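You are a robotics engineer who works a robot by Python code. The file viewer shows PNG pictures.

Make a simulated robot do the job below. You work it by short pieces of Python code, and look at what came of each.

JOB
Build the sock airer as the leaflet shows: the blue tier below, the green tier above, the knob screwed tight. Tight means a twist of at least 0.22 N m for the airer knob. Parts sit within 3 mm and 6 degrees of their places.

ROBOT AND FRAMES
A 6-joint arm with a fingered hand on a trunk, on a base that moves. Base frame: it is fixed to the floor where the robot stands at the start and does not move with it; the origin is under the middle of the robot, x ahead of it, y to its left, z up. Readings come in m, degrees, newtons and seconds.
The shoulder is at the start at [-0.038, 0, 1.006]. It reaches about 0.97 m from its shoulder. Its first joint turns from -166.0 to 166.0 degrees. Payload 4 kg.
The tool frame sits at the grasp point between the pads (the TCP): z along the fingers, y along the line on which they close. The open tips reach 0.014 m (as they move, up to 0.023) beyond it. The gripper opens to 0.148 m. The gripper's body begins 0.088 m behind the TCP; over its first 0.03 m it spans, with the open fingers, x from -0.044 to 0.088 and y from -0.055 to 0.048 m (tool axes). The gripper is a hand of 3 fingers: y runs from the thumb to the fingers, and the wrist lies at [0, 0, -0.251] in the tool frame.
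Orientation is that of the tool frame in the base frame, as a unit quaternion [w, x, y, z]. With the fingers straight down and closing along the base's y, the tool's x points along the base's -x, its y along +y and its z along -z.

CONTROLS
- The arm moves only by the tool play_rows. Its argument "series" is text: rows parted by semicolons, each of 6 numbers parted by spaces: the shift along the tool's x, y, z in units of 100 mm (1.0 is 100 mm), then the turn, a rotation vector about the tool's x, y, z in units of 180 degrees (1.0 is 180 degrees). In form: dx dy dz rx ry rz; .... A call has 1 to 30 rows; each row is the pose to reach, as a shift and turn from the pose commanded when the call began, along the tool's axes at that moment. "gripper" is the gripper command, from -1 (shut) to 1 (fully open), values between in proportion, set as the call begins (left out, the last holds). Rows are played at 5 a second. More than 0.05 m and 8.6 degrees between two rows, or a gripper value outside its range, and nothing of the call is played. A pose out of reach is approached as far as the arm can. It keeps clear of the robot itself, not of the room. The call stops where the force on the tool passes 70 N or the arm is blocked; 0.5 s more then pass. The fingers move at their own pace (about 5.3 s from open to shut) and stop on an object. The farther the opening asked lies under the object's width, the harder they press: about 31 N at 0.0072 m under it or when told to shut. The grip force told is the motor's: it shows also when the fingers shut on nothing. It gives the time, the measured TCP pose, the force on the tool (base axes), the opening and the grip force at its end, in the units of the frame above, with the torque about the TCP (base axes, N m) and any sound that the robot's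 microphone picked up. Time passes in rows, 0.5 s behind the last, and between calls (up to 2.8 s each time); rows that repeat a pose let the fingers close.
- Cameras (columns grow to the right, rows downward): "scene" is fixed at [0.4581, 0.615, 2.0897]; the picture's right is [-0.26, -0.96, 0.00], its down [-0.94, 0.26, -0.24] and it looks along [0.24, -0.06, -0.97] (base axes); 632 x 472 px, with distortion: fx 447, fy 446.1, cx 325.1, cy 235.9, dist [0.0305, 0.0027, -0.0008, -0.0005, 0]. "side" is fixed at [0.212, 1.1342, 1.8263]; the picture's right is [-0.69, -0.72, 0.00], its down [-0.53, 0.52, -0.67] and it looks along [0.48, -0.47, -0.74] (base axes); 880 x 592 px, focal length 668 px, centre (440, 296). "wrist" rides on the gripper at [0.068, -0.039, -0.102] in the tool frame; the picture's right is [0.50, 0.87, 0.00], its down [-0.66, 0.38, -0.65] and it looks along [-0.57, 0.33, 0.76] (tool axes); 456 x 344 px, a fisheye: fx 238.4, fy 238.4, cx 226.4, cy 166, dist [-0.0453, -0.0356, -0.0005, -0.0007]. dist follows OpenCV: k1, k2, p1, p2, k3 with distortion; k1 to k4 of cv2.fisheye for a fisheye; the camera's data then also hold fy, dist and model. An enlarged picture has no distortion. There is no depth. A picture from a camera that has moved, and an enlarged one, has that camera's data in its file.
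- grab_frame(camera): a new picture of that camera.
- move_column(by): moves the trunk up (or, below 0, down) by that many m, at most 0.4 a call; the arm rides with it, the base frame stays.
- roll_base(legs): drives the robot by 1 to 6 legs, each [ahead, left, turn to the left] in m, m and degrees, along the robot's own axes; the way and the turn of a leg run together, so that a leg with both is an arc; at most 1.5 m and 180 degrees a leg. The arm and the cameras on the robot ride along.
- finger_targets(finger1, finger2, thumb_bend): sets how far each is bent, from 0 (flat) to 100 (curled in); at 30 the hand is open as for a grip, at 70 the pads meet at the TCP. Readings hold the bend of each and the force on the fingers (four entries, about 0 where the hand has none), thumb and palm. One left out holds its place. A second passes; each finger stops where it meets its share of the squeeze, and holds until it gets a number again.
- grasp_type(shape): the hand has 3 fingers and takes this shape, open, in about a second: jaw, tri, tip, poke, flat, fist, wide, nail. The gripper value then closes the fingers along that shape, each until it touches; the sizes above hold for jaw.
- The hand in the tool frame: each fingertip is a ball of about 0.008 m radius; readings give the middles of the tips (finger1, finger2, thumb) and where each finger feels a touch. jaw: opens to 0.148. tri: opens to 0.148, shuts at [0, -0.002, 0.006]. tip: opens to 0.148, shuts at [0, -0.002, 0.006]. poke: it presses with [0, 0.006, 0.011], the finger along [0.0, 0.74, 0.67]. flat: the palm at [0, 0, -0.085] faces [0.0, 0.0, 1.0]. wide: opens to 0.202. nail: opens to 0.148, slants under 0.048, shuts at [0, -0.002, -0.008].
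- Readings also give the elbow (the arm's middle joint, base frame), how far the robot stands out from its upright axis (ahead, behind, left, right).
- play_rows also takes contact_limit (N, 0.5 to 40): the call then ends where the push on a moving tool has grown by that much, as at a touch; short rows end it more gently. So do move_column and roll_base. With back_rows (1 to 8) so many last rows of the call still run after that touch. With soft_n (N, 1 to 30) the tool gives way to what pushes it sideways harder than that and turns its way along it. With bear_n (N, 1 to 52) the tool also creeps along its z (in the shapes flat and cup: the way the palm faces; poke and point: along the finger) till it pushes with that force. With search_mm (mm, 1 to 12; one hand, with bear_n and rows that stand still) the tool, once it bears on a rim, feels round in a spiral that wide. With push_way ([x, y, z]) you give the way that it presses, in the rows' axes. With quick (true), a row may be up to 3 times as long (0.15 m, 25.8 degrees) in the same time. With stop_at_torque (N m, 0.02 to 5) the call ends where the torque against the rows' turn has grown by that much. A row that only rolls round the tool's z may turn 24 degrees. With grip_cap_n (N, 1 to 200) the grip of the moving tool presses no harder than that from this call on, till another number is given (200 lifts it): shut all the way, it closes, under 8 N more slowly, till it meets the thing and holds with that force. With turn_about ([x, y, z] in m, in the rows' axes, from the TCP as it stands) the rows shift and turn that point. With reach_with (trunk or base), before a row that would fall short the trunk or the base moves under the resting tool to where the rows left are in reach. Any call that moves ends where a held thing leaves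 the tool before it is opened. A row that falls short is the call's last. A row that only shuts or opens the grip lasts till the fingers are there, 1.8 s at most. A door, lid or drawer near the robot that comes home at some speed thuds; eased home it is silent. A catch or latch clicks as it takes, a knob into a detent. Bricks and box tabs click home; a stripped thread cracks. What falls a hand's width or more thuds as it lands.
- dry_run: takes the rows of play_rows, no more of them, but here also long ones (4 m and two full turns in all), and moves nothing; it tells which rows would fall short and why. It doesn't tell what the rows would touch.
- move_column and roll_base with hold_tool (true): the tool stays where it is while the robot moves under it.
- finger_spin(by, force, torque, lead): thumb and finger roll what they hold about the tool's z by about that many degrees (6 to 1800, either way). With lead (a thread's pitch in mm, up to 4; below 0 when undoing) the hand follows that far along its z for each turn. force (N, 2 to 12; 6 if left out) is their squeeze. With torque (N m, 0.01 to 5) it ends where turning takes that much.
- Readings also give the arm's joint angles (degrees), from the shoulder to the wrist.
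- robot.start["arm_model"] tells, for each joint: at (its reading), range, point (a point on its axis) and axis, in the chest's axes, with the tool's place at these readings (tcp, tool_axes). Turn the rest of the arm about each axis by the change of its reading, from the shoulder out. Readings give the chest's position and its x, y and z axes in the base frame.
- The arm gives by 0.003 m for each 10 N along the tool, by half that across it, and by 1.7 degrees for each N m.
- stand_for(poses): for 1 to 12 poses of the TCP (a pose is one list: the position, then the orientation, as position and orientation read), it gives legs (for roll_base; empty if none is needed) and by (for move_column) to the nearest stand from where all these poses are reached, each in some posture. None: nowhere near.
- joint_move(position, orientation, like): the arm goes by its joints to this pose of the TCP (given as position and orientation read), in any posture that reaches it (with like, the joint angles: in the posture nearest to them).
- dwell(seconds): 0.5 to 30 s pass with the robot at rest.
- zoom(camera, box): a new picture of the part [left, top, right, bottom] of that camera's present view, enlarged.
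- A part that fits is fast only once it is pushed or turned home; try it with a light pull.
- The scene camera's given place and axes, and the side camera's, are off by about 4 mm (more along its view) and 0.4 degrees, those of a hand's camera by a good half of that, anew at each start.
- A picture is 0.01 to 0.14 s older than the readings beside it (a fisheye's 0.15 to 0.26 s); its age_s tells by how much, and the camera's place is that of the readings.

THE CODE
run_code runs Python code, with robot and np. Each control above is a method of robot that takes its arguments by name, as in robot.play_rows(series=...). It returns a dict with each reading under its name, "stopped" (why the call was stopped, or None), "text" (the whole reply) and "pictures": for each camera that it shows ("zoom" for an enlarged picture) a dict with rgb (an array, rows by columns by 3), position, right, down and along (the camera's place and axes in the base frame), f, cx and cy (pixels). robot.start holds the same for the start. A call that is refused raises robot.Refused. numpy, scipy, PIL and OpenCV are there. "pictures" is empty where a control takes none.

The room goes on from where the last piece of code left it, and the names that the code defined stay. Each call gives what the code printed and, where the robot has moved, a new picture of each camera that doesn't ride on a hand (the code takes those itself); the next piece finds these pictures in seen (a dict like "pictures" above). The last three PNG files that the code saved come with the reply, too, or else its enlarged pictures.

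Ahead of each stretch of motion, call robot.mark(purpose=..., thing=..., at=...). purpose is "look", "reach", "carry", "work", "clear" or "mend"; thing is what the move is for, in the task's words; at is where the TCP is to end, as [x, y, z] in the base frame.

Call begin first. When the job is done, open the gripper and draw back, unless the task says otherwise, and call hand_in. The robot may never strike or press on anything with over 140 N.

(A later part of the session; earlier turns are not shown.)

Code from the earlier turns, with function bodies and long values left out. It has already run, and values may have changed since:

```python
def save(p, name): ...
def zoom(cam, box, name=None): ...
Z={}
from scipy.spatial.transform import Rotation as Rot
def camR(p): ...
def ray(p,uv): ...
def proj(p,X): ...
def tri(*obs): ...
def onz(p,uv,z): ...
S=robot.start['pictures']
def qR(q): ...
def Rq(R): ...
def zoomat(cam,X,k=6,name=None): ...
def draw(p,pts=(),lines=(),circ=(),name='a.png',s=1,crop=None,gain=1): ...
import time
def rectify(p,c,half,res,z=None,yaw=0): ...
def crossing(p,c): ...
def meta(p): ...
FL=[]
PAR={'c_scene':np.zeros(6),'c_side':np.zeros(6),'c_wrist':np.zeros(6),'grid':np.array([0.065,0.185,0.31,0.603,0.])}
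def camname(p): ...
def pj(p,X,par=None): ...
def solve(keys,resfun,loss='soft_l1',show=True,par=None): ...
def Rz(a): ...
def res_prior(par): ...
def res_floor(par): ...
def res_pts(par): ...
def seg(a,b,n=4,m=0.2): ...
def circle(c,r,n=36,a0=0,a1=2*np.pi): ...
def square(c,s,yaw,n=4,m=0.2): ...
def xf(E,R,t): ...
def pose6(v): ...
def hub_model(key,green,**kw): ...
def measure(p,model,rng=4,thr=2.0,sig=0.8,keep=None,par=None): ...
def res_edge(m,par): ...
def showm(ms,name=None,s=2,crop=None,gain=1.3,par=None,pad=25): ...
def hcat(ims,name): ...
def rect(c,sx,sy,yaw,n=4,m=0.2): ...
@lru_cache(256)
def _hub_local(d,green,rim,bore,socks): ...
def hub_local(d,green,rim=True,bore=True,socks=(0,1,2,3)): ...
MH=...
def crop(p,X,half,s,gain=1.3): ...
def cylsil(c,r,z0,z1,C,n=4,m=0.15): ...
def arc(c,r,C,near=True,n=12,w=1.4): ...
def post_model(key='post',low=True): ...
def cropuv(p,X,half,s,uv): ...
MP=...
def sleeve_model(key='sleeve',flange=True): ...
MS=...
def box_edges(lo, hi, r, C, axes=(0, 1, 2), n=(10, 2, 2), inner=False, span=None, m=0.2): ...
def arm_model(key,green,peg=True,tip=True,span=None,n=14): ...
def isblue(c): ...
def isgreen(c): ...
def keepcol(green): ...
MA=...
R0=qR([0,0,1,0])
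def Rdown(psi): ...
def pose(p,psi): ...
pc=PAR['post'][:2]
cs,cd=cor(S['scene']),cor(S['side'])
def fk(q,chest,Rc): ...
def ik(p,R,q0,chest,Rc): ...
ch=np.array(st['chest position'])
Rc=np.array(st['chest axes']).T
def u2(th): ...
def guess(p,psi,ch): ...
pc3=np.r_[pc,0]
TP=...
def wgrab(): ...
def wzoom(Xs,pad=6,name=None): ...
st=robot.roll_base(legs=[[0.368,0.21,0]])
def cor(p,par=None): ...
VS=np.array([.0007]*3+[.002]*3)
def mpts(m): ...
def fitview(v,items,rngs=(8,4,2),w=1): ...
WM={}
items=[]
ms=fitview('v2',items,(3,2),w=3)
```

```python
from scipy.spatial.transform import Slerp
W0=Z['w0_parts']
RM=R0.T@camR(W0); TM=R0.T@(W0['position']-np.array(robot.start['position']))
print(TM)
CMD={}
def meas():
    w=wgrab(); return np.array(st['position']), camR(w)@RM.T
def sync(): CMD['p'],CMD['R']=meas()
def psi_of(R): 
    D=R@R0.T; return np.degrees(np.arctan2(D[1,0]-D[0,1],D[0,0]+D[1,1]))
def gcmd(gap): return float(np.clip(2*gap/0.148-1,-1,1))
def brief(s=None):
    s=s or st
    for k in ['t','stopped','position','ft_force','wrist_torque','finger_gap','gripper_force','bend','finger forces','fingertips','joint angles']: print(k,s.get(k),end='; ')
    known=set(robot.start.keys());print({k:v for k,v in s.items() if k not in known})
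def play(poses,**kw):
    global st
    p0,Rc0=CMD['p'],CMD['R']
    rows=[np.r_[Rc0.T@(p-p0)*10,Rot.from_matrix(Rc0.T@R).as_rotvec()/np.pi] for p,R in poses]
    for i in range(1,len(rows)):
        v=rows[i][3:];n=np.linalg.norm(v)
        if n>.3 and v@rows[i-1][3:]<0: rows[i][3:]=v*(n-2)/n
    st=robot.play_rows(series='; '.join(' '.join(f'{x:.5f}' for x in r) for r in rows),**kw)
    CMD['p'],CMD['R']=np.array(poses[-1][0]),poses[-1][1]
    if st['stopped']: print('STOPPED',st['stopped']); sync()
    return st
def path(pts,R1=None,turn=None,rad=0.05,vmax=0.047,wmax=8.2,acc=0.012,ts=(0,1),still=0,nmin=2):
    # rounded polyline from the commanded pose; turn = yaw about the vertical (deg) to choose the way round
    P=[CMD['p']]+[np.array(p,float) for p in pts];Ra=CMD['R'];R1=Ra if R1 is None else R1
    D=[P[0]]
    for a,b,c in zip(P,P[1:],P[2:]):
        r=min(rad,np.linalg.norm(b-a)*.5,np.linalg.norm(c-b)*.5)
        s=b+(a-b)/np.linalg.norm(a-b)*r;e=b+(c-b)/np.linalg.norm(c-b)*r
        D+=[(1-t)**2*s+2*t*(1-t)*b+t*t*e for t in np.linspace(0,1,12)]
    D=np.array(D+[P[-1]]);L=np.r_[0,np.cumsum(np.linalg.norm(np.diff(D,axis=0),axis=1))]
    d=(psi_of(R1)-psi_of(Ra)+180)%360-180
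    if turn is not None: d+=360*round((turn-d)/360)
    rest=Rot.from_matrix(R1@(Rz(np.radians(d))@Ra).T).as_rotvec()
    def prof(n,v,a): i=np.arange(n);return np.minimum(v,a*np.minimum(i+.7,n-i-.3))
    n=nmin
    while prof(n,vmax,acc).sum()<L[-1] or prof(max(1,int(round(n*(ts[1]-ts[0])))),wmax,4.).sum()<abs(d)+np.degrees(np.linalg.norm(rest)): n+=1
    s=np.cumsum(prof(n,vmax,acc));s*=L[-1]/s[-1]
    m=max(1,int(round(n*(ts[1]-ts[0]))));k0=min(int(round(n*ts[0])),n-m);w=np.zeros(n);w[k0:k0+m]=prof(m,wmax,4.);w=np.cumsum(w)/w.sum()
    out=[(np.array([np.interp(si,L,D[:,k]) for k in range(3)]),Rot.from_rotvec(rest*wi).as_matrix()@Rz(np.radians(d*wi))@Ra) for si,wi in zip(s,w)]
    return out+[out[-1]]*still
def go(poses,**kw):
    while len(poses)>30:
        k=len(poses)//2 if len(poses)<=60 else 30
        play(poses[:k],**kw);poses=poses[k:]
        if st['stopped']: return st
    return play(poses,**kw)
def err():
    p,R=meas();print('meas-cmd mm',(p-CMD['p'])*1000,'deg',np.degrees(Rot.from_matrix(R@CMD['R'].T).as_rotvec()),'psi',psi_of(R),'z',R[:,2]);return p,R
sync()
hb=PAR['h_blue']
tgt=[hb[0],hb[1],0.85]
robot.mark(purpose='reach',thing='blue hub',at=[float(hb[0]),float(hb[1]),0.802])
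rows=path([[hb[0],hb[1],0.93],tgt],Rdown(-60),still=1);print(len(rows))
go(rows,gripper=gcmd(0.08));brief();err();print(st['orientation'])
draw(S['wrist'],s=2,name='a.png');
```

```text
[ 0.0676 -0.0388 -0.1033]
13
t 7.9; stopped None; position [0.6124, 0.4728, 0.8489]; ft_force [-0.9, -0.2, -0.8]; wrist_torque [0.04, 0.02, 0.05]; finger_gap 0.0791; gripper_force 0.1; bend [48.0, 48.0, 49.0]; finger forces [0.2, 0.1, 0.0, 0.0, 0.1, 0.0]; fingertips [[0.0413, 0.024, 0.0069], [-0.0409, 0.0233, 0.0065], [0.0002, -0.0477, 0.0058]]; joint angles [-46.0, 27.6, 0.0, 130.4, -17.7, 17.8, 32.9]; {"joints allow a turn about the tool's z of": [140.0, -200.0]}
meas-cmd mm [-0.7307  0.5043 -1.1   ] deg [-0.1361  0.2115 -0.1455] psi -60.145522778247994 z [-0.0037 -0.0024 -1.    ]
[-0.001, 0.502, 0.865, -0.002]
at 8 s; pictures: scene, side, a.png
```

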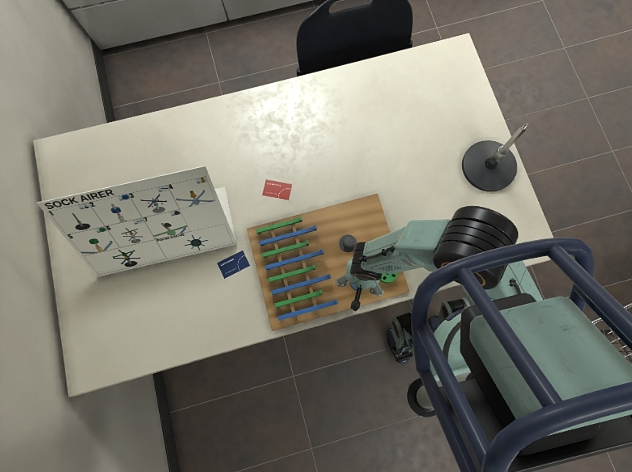

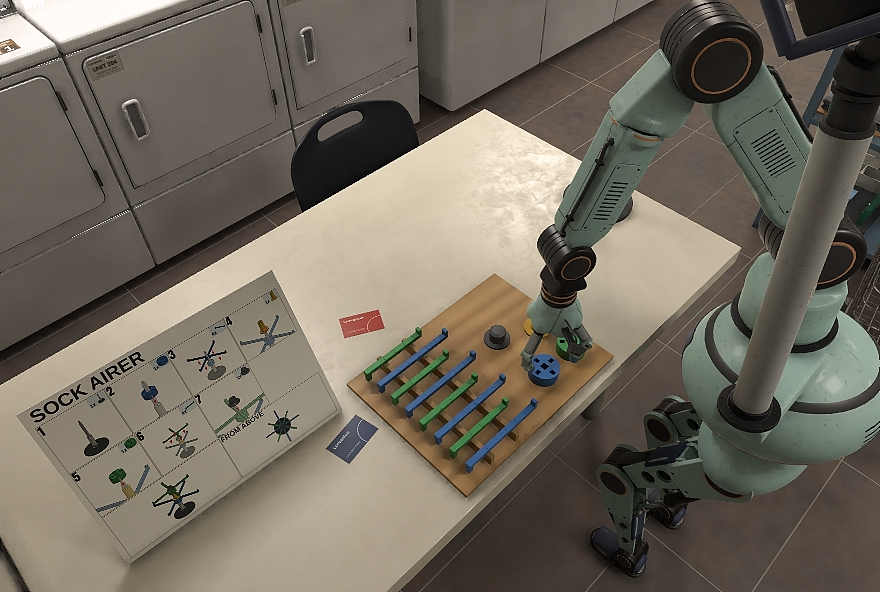

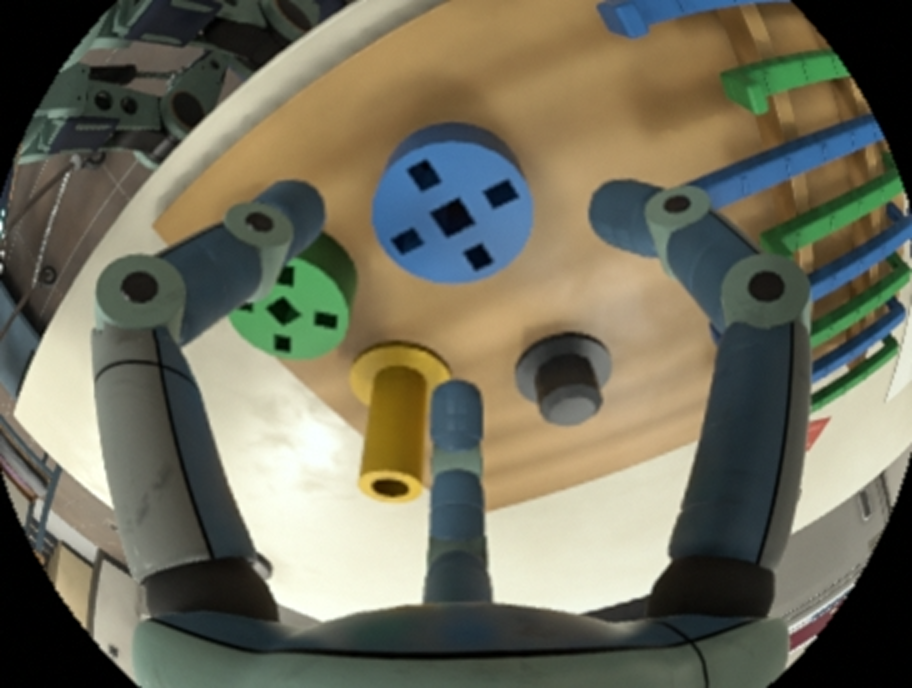

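```python
PAR['v3']=np.zeros(6)
items=[]
for m,k in ((hub_model('h_blue',0),None),(hub_model('h_green',1),keepcol(1)),(sleeve_model(),None),(arm_model('a3',1,peg=False),keepcol(1))):
    p=wzoom(mpts(m),6);p['_v']='v3';items.append((p,m,k));print(p['f'],p['position'])
ms=fitview('v3',items,(12,6,3,2),w=3);WM['v3']=ms
hcat([showm([m],None,1) for m in ms[:3]],'a.png')
OBJ=['h_blue','h_green','sleeve','post','a0','a3','a7']
def thin(m,k=3):
    q=dict(m)
    for n in('idx','pts','n'): q[n]=m[n][::k]
    return q
FIX=[thin(m) for m in MH+MP+MS+MA[0]+MA[3]+MA[7]]
def bundle(views):
    allm=FIX+[thin(m,2) for v in views if v in WM for m in WM[v]]
    return solve(['c_scene','c_side','c_wrist','grid']+OBJ+['hubdim']+views,lambda par:res_prior(par)+res_floor(par)+[res_edge(m,par) for m in allm]+[par[v]/VS for v in views])
VS=np.array([.0005]*3+[.001]*3)
t0=time.time();r=bundle(['v0','v2','v3']);print(time.time()-t0)
```

```text
1052.8 [0.5449 0.5133 0.951 ]
1188.4 [0.5449 0.5133 0.951 ]
1064.7 [0.5449 0.5133 0.951 ]
225.3 [0.5449 0.5133 0.951 ]
v3 [-0.0021  0.0003  0.001  -0.0004  0.0001  0.0056] +- [0.0644 0.0692 0.0818 0.3882 0.4099 0.2183]
rms 0.810594295219198 331
c_scene [ 0.0023 -0.0001 -0.0024 -0.0043 -0.004  -0.0003] +- [0.9272 0.7309 1.0662 0.3427 0.4538 1.3057]
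c_side [ 0.0003 -0.0001 -0.0022 -0.0002 -0.0007  0.0008] +- [1.4244 0.7813 0.9764 0.2206 0.9151 1.0213]
c_wrist [-0.0029 -0.0009  0.0036 -0.007   0.0011  0.0013] +- [0.8018 0.7746 0.8461 0.763  1.1195 1.2344]
grid [0.0704 0.1865 0.307  0.602  0.0071] +- [0.7931 1.3197 0.196  0.4248 1.3401]
h_blue [0.6135 0.4703 0.7949 0.0073] +- [0.6389 0.7301 0.8261 1.5678]
h_green [ 0.6142  0.3852  0.7949 -0.7789] +- [0.6319 0.726  0.8343 1.8396]
sleeve [0.6954 0.3905 0.8389] +- [0.6296 0.7017 0.8335]
post [ 0.8588 -0.0297  1.0117  0.0131] +- [0.8694 0.7637 0.8718 7.5752]
a0 [ 0.5687  0.72    0.7928 -1.5633] +- [0.7694 0.7593 0.8406 1.4629]
a3 [ 0.6828  0.7207  0.7927 -1.5635] +- [0.7697 0.7156 0.8507 1.6149]
a7 [ 0.8349  0.7217  0.7926 -1.5639] +- [0.768  0.7035 0.846  1.5045]
hubdim [0.0294 0.0126 0.0105 0.0195 0.0085] +- [0.0206 0.0329 0.0264 0.015  0.0259]
v0 [-0.0001  0.0001 -0.0005  0.0002  0.0003 -0.0001] +- [0.4608 0.4433 0.4449 0.7165 0.7362 0.9381]
v2 [ 0.0004 -0.0001 -0.0001  0.0005 -0.0005 -0.0023] +- [0.5154 0.4357 0.4082 0.7275 0.7913 1.0136]
v3 [-0.0002  0.0001  0.0006 -0.0002  0.0003  0.0056] +- [0.5263 0.4878 0.4274 0.7427 0.8135 1.0639]
rms 0.7443377001206208 938
6.0918684005737305
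at 8 s; pictures: a.png
```

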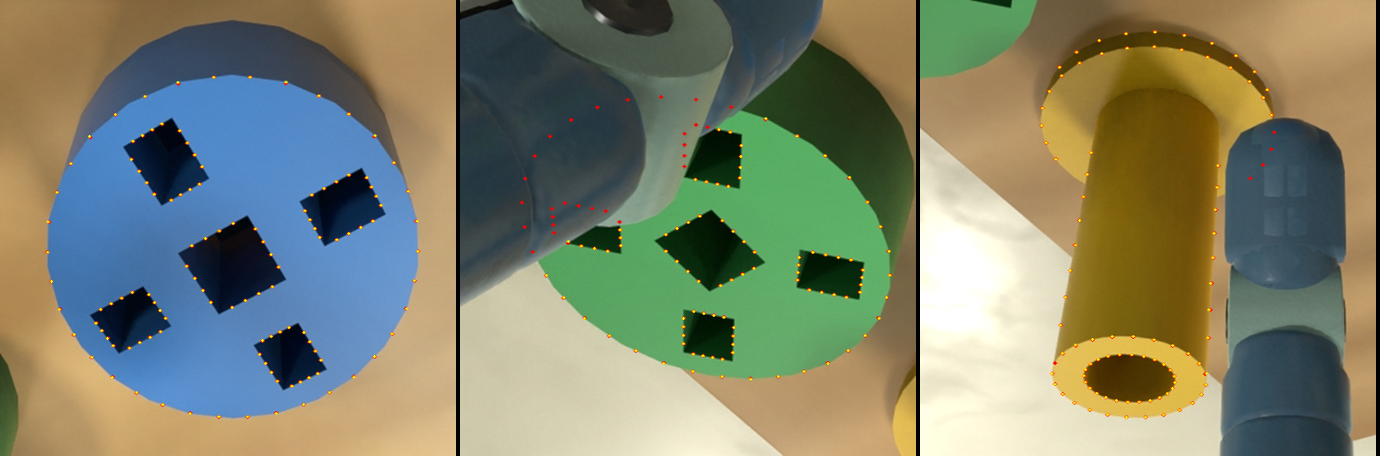

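```python
hb=PAR['h_blue']
robot.mark(purpose='reach',thing='blue hub',at=[float(hb[0]),float(hb[1]),0.793])
go(path([[hb[0]+.0006,hb[1]-.0004,0.7937]]),gripper=gcmd(0.072));brief();err()
def hold(n=1): return [(CMD['p'],CMD['R'])]*n
go(hold(1),gripper=-1,grip_cap_n=12);brief();err()
draw(S['wrist'],s=2,name='a.png');
```

```text
t 9.0; stopped None; position [0.613, 0.4716, 0.7929]; ft_force [0.6, -0.3, -0.5]; wrist_torque [0.02, -0.01, -0.03]; finger_gap 0.0722; gripper_force 0.1; bend [51.0, 51.0, 50.0]; finger forces [0.1, 0.0, 0.0, 0.0, 0.0, 0.0]; fingertips [[0.0382, 0.022, 0.0058], [-0.0381, 0.0219, 0.0052], [-0.0007, -0.0438, 0.0062]]; joint angles [-44.9, 36.5, 0.0, 129.1, -29.7, 10.6, 44.0]; {"joints allow a turn about the tool's z of": [130.0, -220.0]}
meas-cmd mm [-1.1377  1.74   -0.8   ] deg [-0.1796  0.2675 -0.1577] psi -60.15766908012501 z [-0.0047 -0.0031 -1.    ]
t 10.4; stopped None; position [0.6131, 0.4714, 0.7931]; ft_force [-0.2, 0.3, 0.1]; wrist_torque [-0.02, 0.01, 0.02]; finger_gap 0.055; gripper_force 12.1; bend [56.0, 56.0, 55.0]; finger forces [10.6, 10.7, 0.0, 0.0, 10.3, 0.0]; fingertips [[0.0312, 0.0167, 0.0051], [-0.0297, 0.0169, 0.006], [-0.0012, -0.0337, 0.0056]]; joint angles [-44.9, 36.5, 0.0, 129.2, -29.8, 10.6, 44.2]; {'mean force': [-0.05, -0.17, 0.02], 'touch': [[0.0264, 0.015, 0.0061], [-0.0259, 0.0152, 0.0067], [-0.0001, -0.0289, 0.0045]], "joints allow a turn about the tool's z of": [130.0, -220.0]}
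meas-cmd mm [-1.0377  1.54   -0.6   ] deg [-0.172   0.2402 -0.1351] psi -60.135136697922974 z [-0.0042 -0.003  -1.    ]
at 10 s; pictures: scene, side, a.png
```

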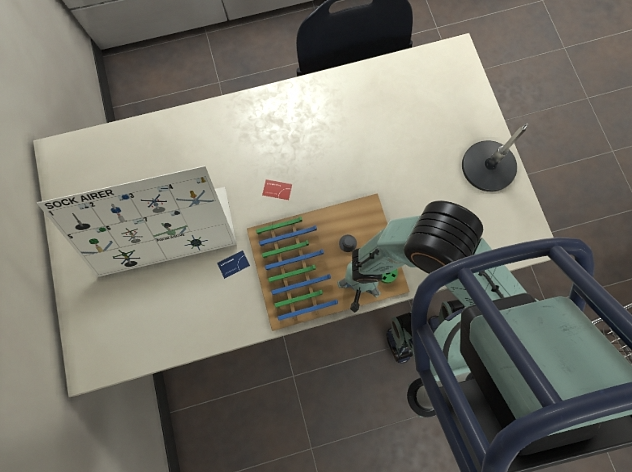

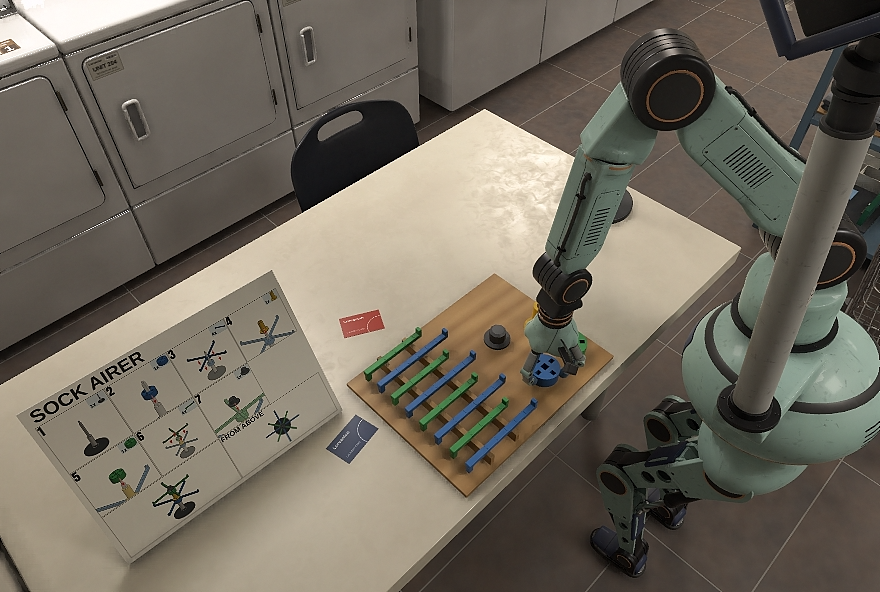

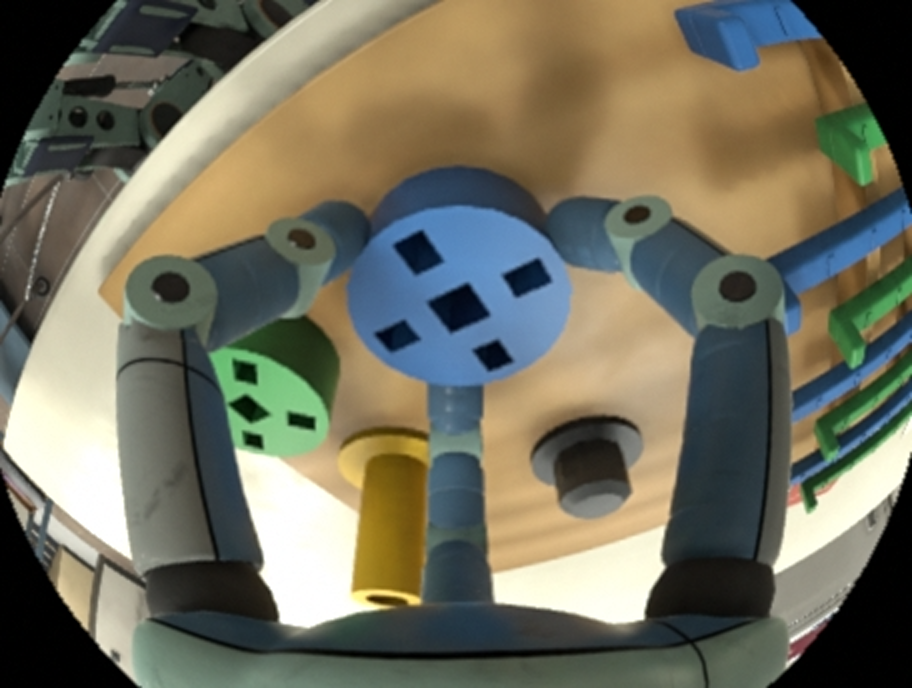

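```python
PAR['v4']=np.zeros(6)
items=[]
for m,k in ((hub_model('h_green',1),keepcol(1)),(sleeve_model(),None)):
    p=wzoom(mpts(m),6);p['_v']='v4';items.append((p,m,k))
WM['v4']=fitview('v4',items,(8,4,2),w=3)
pc=PAR['post'][:2]
robot.mark(purpose='carry',thing='blue hub',at=[float(pc[0]),float(pc[1]),0.957])
p0=CMD['p']
rows=path([[p0[0],p0[1],0.90],[0.80,0.16,1.10],[pc[0],pc[1],1.11],[pc[0],pc[1],1.072]],rad=0.08,still=1);print(len(rows))
go(rows);brief();err()
draw(S['wrist'],s=2,name='a.png');
```

```text
v4 [ 0.0021 -0.0006 -0.001   0.0001  0.0014 -0.0006] +- [0.111  0.1165 0.1564 0.7159 0.6664 0.6537]
rms 0.8036963089362186 171
21
t 15.0; stopped None; position [0.8582, -0.0317, 1.0698]; ft_force [0.4, 0.2, -0.5]; wrist_torque [-0.05, 0.01, 0.02]; finger_gap 0.055; gripper_force 12.0; bend [56.0, 56.0, 55.0]; finger forces [10.6, 10.6, 0.0, 0.0, 10.0, 0.0]; fingertips [[0.0309, 0.0168, 0.006], [-0.0296, 0.0167, 0.0047], [-0.0012, -0.0337, 0.0056]]; joint angles [26.6, 24.0, 0.0, 83.3, 3.6, 66.0, -57.7]; {'touch': [[0.0264, 0.015, 0.0055], [-0.0261, 0.0149, 0.0062], [-0.0008, -0.0292, 0.005]], "joints allow a turn about the tool's z of": [230.0, -110.0]}
meas-cmd mm [-0.6089 -1.965  -2.2   ] deg [ 0.0116  0.1173 -0.1097] psi -60.10965052865515 z [-0.002   0.0002 -1.    ]
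at 15 s; pictures: scene, side, a.png
```

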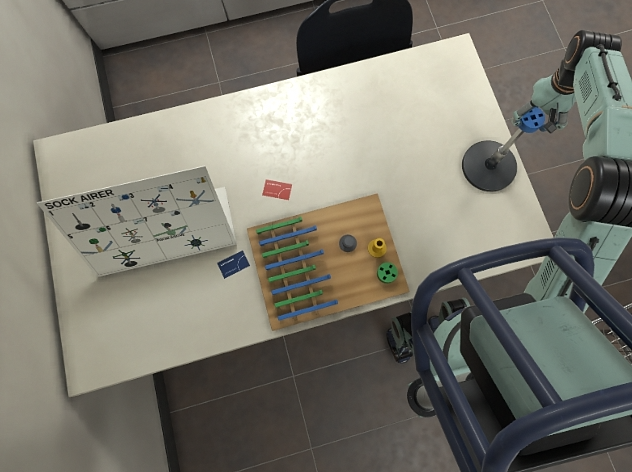

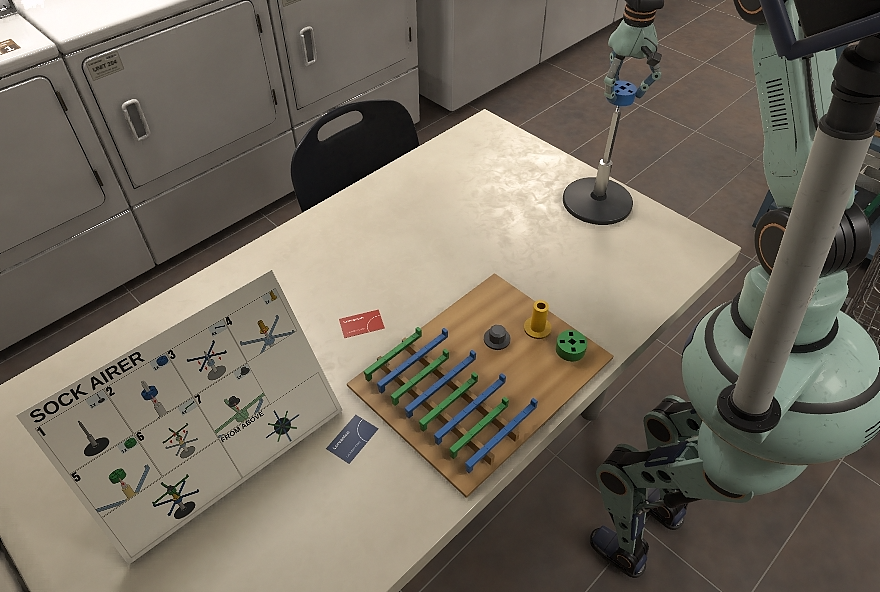

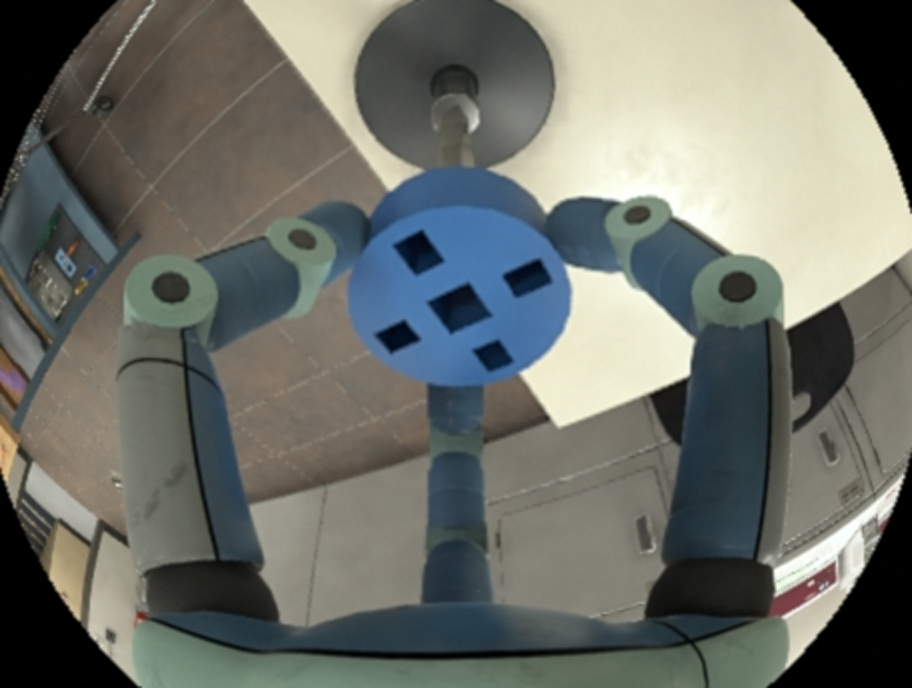

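```python
p,R=meas()
PAR['hh']=np.r_[p+[0,0,.002],0.007,0,0];PAR['v5']=np.zeros(6)
ph=[zoomat(c,p-[0,0,.04],6) for c in('scene','side')]
for rng in (8,4,2):
    ms=[measure(q,hub_model('hh',0),rng,keep=keepcol(0)) for q in ph]
    solve(['hh'],lambda par:[res_edge(m,par) for m in ms]+[par['hh'][4:]/.02],show=rng==2)
items=[]
for m,k in ((hub_model('hh',0),None),(post_model(),lambda i,a,b,e:e[2]<0.96 and not isblue(a) and not isblue(b))):
    X=mpts(m);X=X[X[:,2]<(0.97 if k else 2)];q=wzoom(X,6);q['_v']='v5';items.append((q,m,k))
WM['v5']=fitview('v5',items,(12,6,3,2),w=3)
hcat([showm([m],None,600,True) for m in ms],'a.png');hcat([showm([m],None,1.4) for m in WM['v5']],'b.png')
FIX+=[thin(m,2) for m in ms];OBJ.append('hh')
VS=np.array([.0005]*3+[.001,.001,.002])
r=bundle(['v0','v2','v3','v4','v5'])
```

```text
hh [ 0.8588 -0.0295  1.0727  0.0021  0.0054 -0.0068] +- [0.0399 0.056  0.0518 1.9133 1.3876 1.7939]
rms 0.5334263605319095 202
v5 [ 0.0019  0.0007  0.0008 -0.0008 -0.0005  0.0005] +- [0.0534 0.0578 0.0413 0.148  0.1875 0.7471]
rms 0.8586186863474513 170
c_scene [ 0.0008  0.0006 -0.0031 -0.0044 -0.0037  0.0004] +- [0.7871 0.7719 1.0251 0.3338 0.4091 1.0207]
c_side [-0.0009  0.0008 -0.0033 -0.0001 -0.0001  0.0014] +- [1.1837 0.8066 0.9994 0.2193 0.7437 0.7953]
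c_wrist [-0.0011 -0.0008  0.0035 -0.007   0.0007  0.0017] +- [0.6432 0.7365 0.7874 0.6237 1.0681 1.2047]
grid [0.0694 0.1883 0.307  0.6021 0.0064] +- [0.6862 0.9407 0.1893 0.4113 1.054 ]
h_blue [0.6128 0.4718 0.7951 0.0065] +- [0.655  0.636  0.8186 1.3169]
h_green [ 0.6134  0.3867  0.7951 -0.7797] +- [0.6152 0.6325 0.8259 1.4317]
sleeve [0.6946 0.3919 0.8391] +- [0.6161 0.6488 0.8255]
post [ 0.8578 -0.0286  1.0117  0.0081] +- [0.6222 0.7223 0.8583 5.1496]
a0 [ 0.5682  0.7216  0.793  -1.5641] +- [0.8193 0.6484 0.8326 1.1984]
a3 [ 0.6823  0.7222  0.7929 -1.5643] +- [0.82   0.6649 0.8428 1.3754]
a7 [ 0.8344  0.723   0.7928 -1.5646] +- [0.8184 0.7166 0.84   1.2453]
hh [ 0.8579 -0.0284  1.0727  0.0013  0.0046 -0.0076] +- [0.6188 0.7145 0.8596 2.1449 1.4371 1.6606]
hubdim [0.0294 0.0126 0.0105 0.0195 0.0085] +- [0.0179 0.027  0.021  0.013  0.0202]
v0 [-0.0003  0.0001 -0.0004  0.0003  0.0003 -0.0002] +- [0.5121 0.4378 0.4053 0.6284 0.6529 1.2289]
v2 [ 0.0005 -0.0002 -0.0001  0.0005 -0.0005 -0.0025] +- [0.5403 0.4336 0.3689 0.6262 0.7221 1.225 ]
v3 [-0.0018  0.0001  0.0006 -0.      0.0001  0.0054] +- [0.5677 0.3846 0.3848 0.6777 0.7189 1.26  ]
v4 [ 0.0004 -0.0006 -0.0011  0.0003  0.0007 -0.0006] +- [0.5554 0.4042 0.4125 0.7896 0.8656 1.3409]
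v5 [ 0.0001  0.0004  0.0007 -0.0006 -0.0004  0.0002] +- [0.4528 0.4625 0.4135 0.6963 0.6676 1.6343]
rms 0.7357327289438607 1215
at 15 s; pictures: a.png, b.png
```

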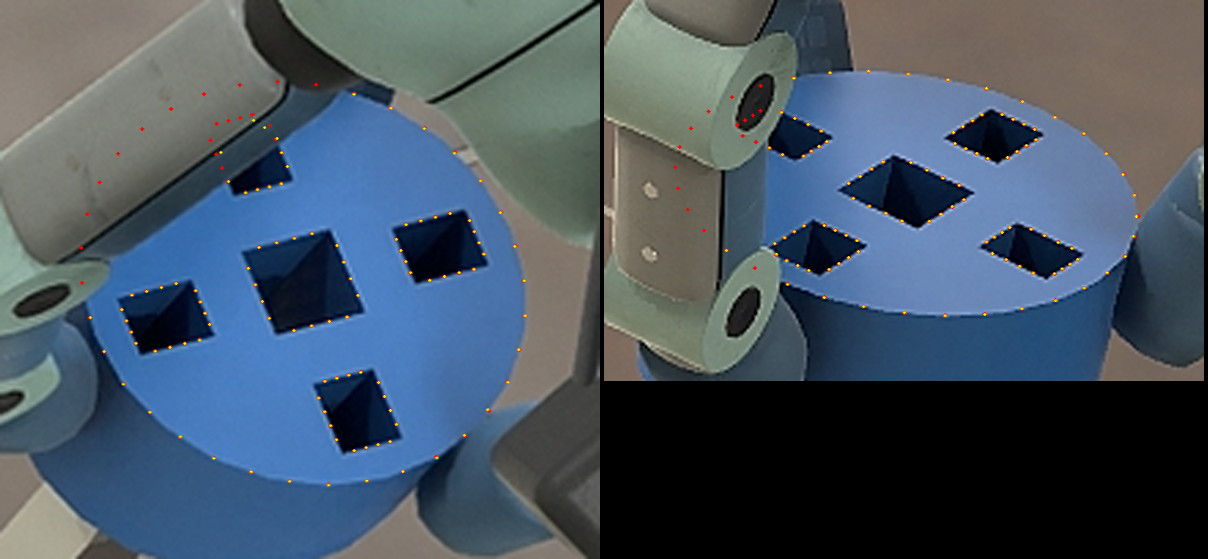

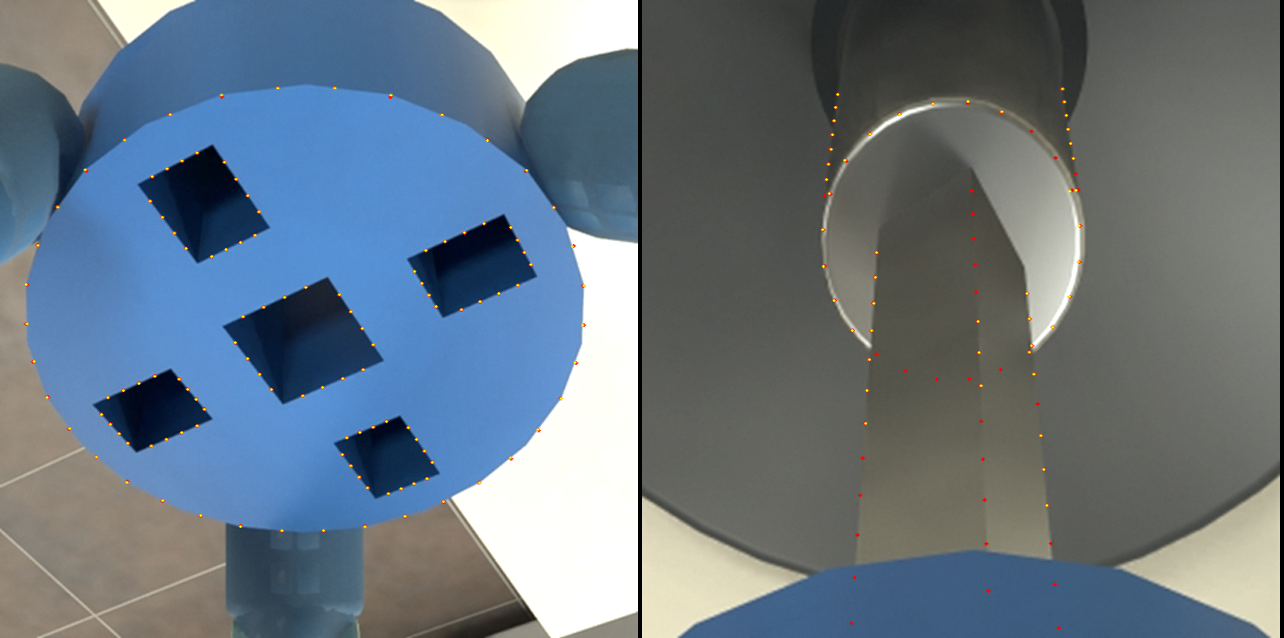

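```python
TMn=np.array([0.068,-0.039,-0.102])
def camtcp():
    w=S['wrist'];R=camR(w)@RM.T;return w['position']-R@TMn
print(camtcp(),st['position'])
def objmove(cur,want):
    # commanded tool pose which takes the held thing from pose cur to pose want
    Ra,ta=pose6(cur);Rb,tb=pose6(want);D=Rb@Ra.T
    return tb+D@(CMD['p']-ta),D@CMD['R']
po=PAR['post'];YAW=0.0065
p1,R1=objmove(PAR['hh'],[po[0],po[1],1.055,YAW]);p2=p1-[0,0,.027]
go(path([p1,p2],R1,vmax=.005,acc=.005,ts=(0,.4),rad=.005),contact_limit=4);brief();err();print(camtcp())
def fit_hub(key,green,guess,rngs=(6,3,2),cams=('scene','side'),name='a.png',tilt=.02,**kw):
    PAR[key]=np.array(guess,float)
    ph=[zoomat(c,PAR[key][:3],6) for c in cams]
    for rng in rngs:
        ms=[measure(q,hub_model(key,green,**kw),rng,keep=keepcol(green)) for q in ph]
        solve([key],lambda par:[res_edge(m,par) for m in ms]+[par[key][4:]/tilt],show=rng==rngs[-1])
    if name: hcat([showm([m],None,550,True) for m in ms],name)
    return ms
fit_hub('hh2',0,[po[0],po[1],1.028,YAW,0,0]);
```

```text
[ 0.8571 -0.0295  1.0697] [0.8582, -0.0317, 1.0698]
t 17.5; stopped None; position [0.8568, -0.0301, 1.0265]; ft_force [-0.5, -0.2, -0.4]; wrist_torque [0.0, 0.01, -0.02]; finger_gap 0.0547; gripper_force 12.0; bend [56.0, 55.0, 55.0]; finger forces [10.7, 10.2, 0.1, 0.0, 9.4, 0.0]; fingertips [[0.0309, 0.0168, 0.006], [-0.0298, 0.0168, 0.006], [-0.0012, -0.0337, 0.0056]]; joint angles [26.3, 26.4, 0.0, 86.8, 3.8, 60.2, -57.9]; {'touch': [[0.0266, 0.0148, 0.006], [-0.0256, 0.016, 0.0055], [0.0002, -0.0294, 0.0052]], "joints allow a turn about the tool's z of": [230.0, -110.0]}
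meas-cmd mm [-1.9841 -0.1395 -0.7665] deg [ 0.1706 -0.325  -0.4327] psi -60.13361563153099 z [-0.0019 -0.0016 -1.    ]
[ 0.8575 -0.0302  1.0274]
hh2 [ 0.8579 -0.0289  1.0296  0.0055  0.0055 -0.0026] +- [0.0423 0.0613 0.0581 1.9481 1.4763 1.9097]
rms 0.6755653898202254 193
at 18 s; pictures: scene, side, a.png
```

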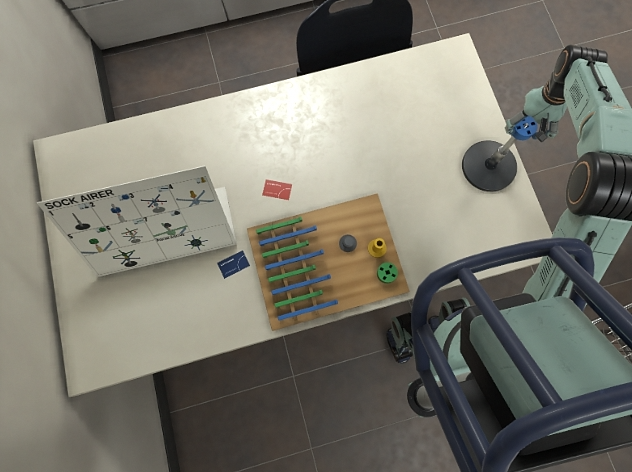

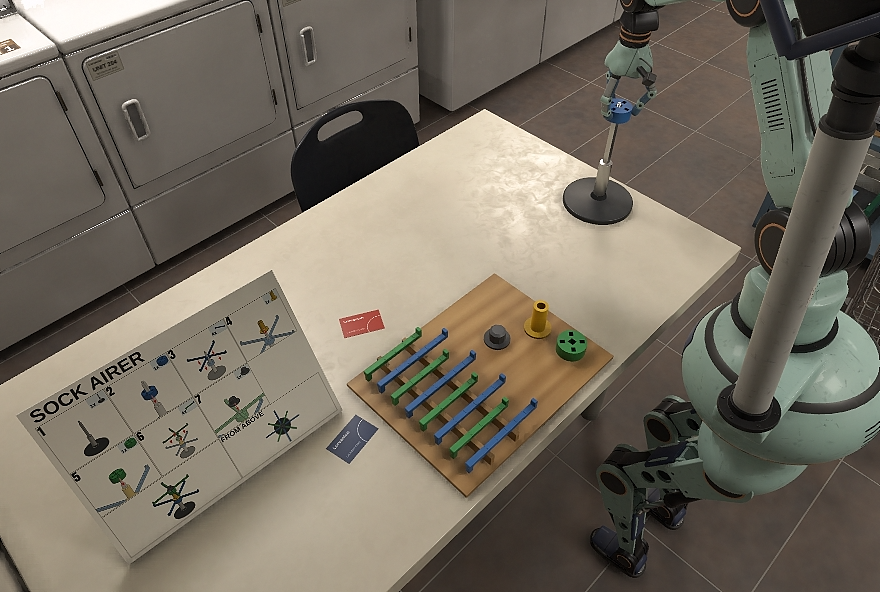

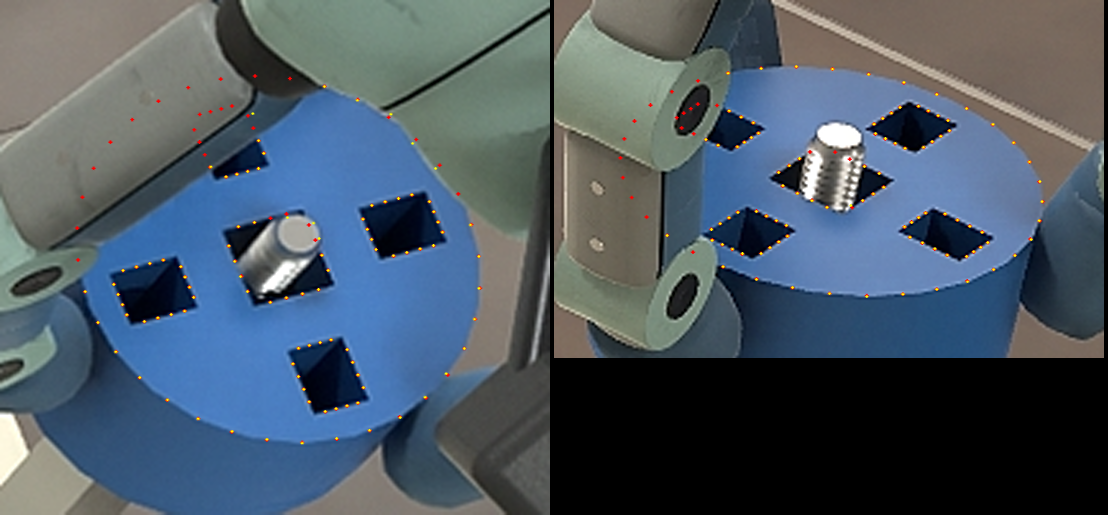

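```python
go(path([CMD['p']+[0,.0003,-.072]],vmax=.005,acc=.005),contact_limit=4);brief();err();print(camtcp())
fit_hub('hh2',0,[po[0],po[1],camtcp()[2]+.0025,YAW,0,0],bore=False)
zoomat('side',[po[0],po[1],.97],4,'b.png');
```

```text
t 21.1; stopped None; position [0.8569, -0.0297, 0.9538]; ft_force [-0.2, -2.0, -0.1]; wrist_torque [0.0, 0.03, 0.01]; finger_gap 0.0541; gripper_force 12.5; bend [56.0, 55.0, 55.0]; finger forces [10.5, 11.0, 0.0, 0.0, 10.0, 0.0]; fingertips [[0.0294, 0.0174, 0.006], [-0.0303, 0.0172, 0.0064], [-0.0012, -0.0337, 0.0056]]; joint angles [25.8, 31.8, 0.0, 90.5, 4.1, 51.0, -58.1]; {'touch': [[0.0246, 0.0147, 0.0062], [-0.027, 0.0149, 0.0065], [-0.0004, -0.0288, 0.005]], "joints allow a turn about the tool's z of": [230.0, -110.0]}
meas-cmd mm [-1.8841 -0.0395 -1.4665] deg [ 0.2084 -0.2781 -0.3562] psi -60.0568138127895 z [-0.0027 -0.001  -1.    ]
[ 0.8569 -0.0301  0.9536]
hh2 [ 0.8583 -0.0285  0.9567 -0.0054  0.0001 -0.0002] +- [0.0526 0.0782 0.0777 2.3518 1.8076 2.4286]
rms 0.4540401069349289 137
at 21 s; pictures: scene, side, a.png, b.png
```

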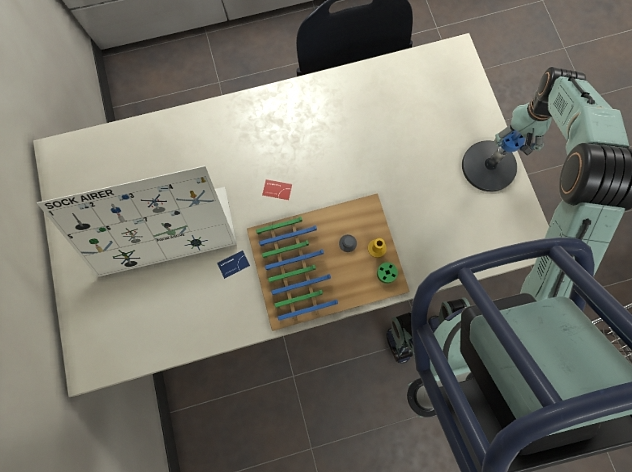

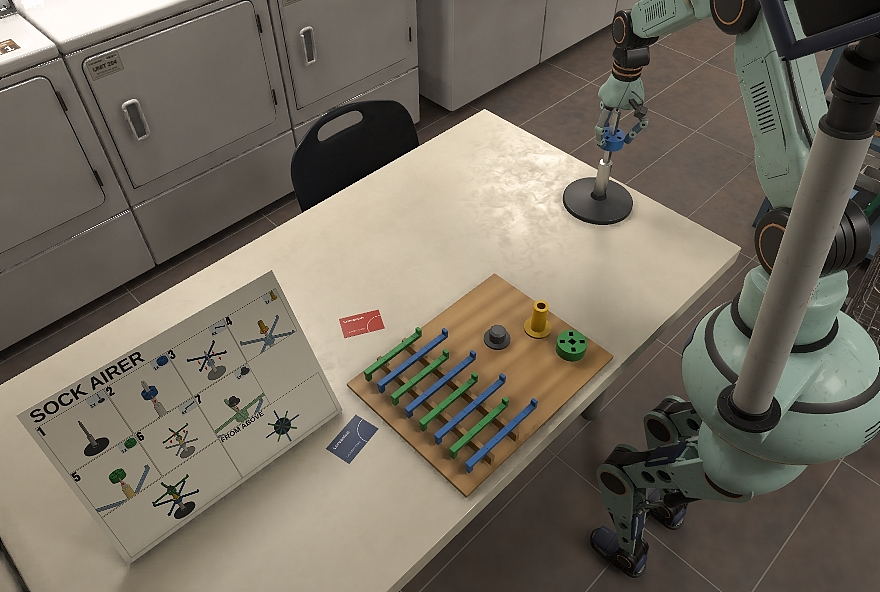

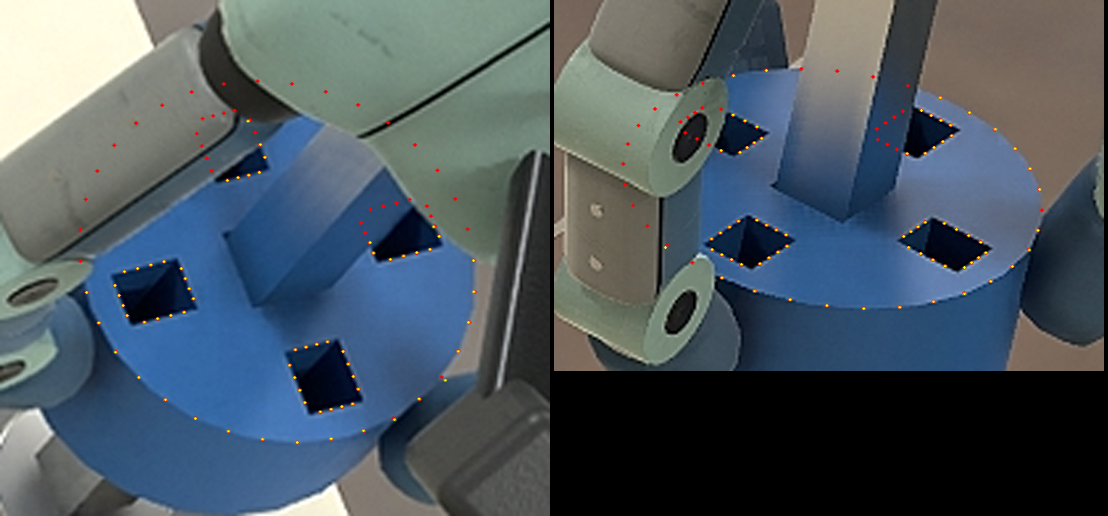

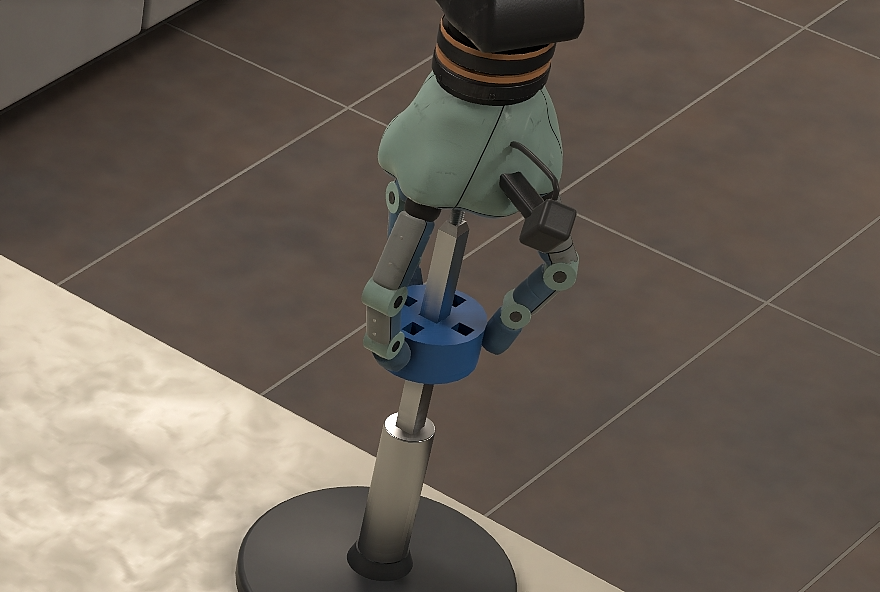

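```python
robot.mark(purpose='clear',thing='blue hub',at=[float(v) for v in CMD['p']])
go(hold(2),gripper=gcmd(0.066));brief();err()
ms=fit_hub('hb',0,[po[0],po[1],0.906,YAW,0,0],bore=False)
zoomat('side',[po[0],po[1],.93],4,'b.png');
```

```text
t 22.6; stopped None; position [0.8569, -0.0295, 0.9541]; ft_force [-0.4, -0.2, 0.5]; wrist_torque [0.02, 0.0, -0.01]; finger_gap 0.0645; gripper_force 0.2; bend [52.0, 52.0, 53.0]; finger forces [0.0, 0.1, 0.0, 0.0, 0.1, 0.1]; fingertips [[0.0352, 0.0196, 0.0061], [-0.0359, 0.0192, 0.0064], [-0.0001, -0.0405, 0.0056]]; joint angles [25.8, 31.8, 0.0, 90.6, 4.1, 51.0, -58.1]; {'mean force': [-0.12, -0.29, 0.07], "joints allow a turn about the tool's z of": [230.0, -110.0]}
meas-cmd mm [-1.8841  0.1605 -1.1665] deg [ 0.198  -0.3225 -0.365 ] psi -60.06578931018369 z [-0.0019 -0.0011 -1.    ]
hb [ 0.8577 -0.0287  0.9061 -0.0041  0.0013  0.0007] +- [0.0484 0.0708 0.0776 2.1761 1.7028 2.3484]
rms 0.3782664300415004 165
at 23 s; pictures: scene, side, a.png, b.png
```

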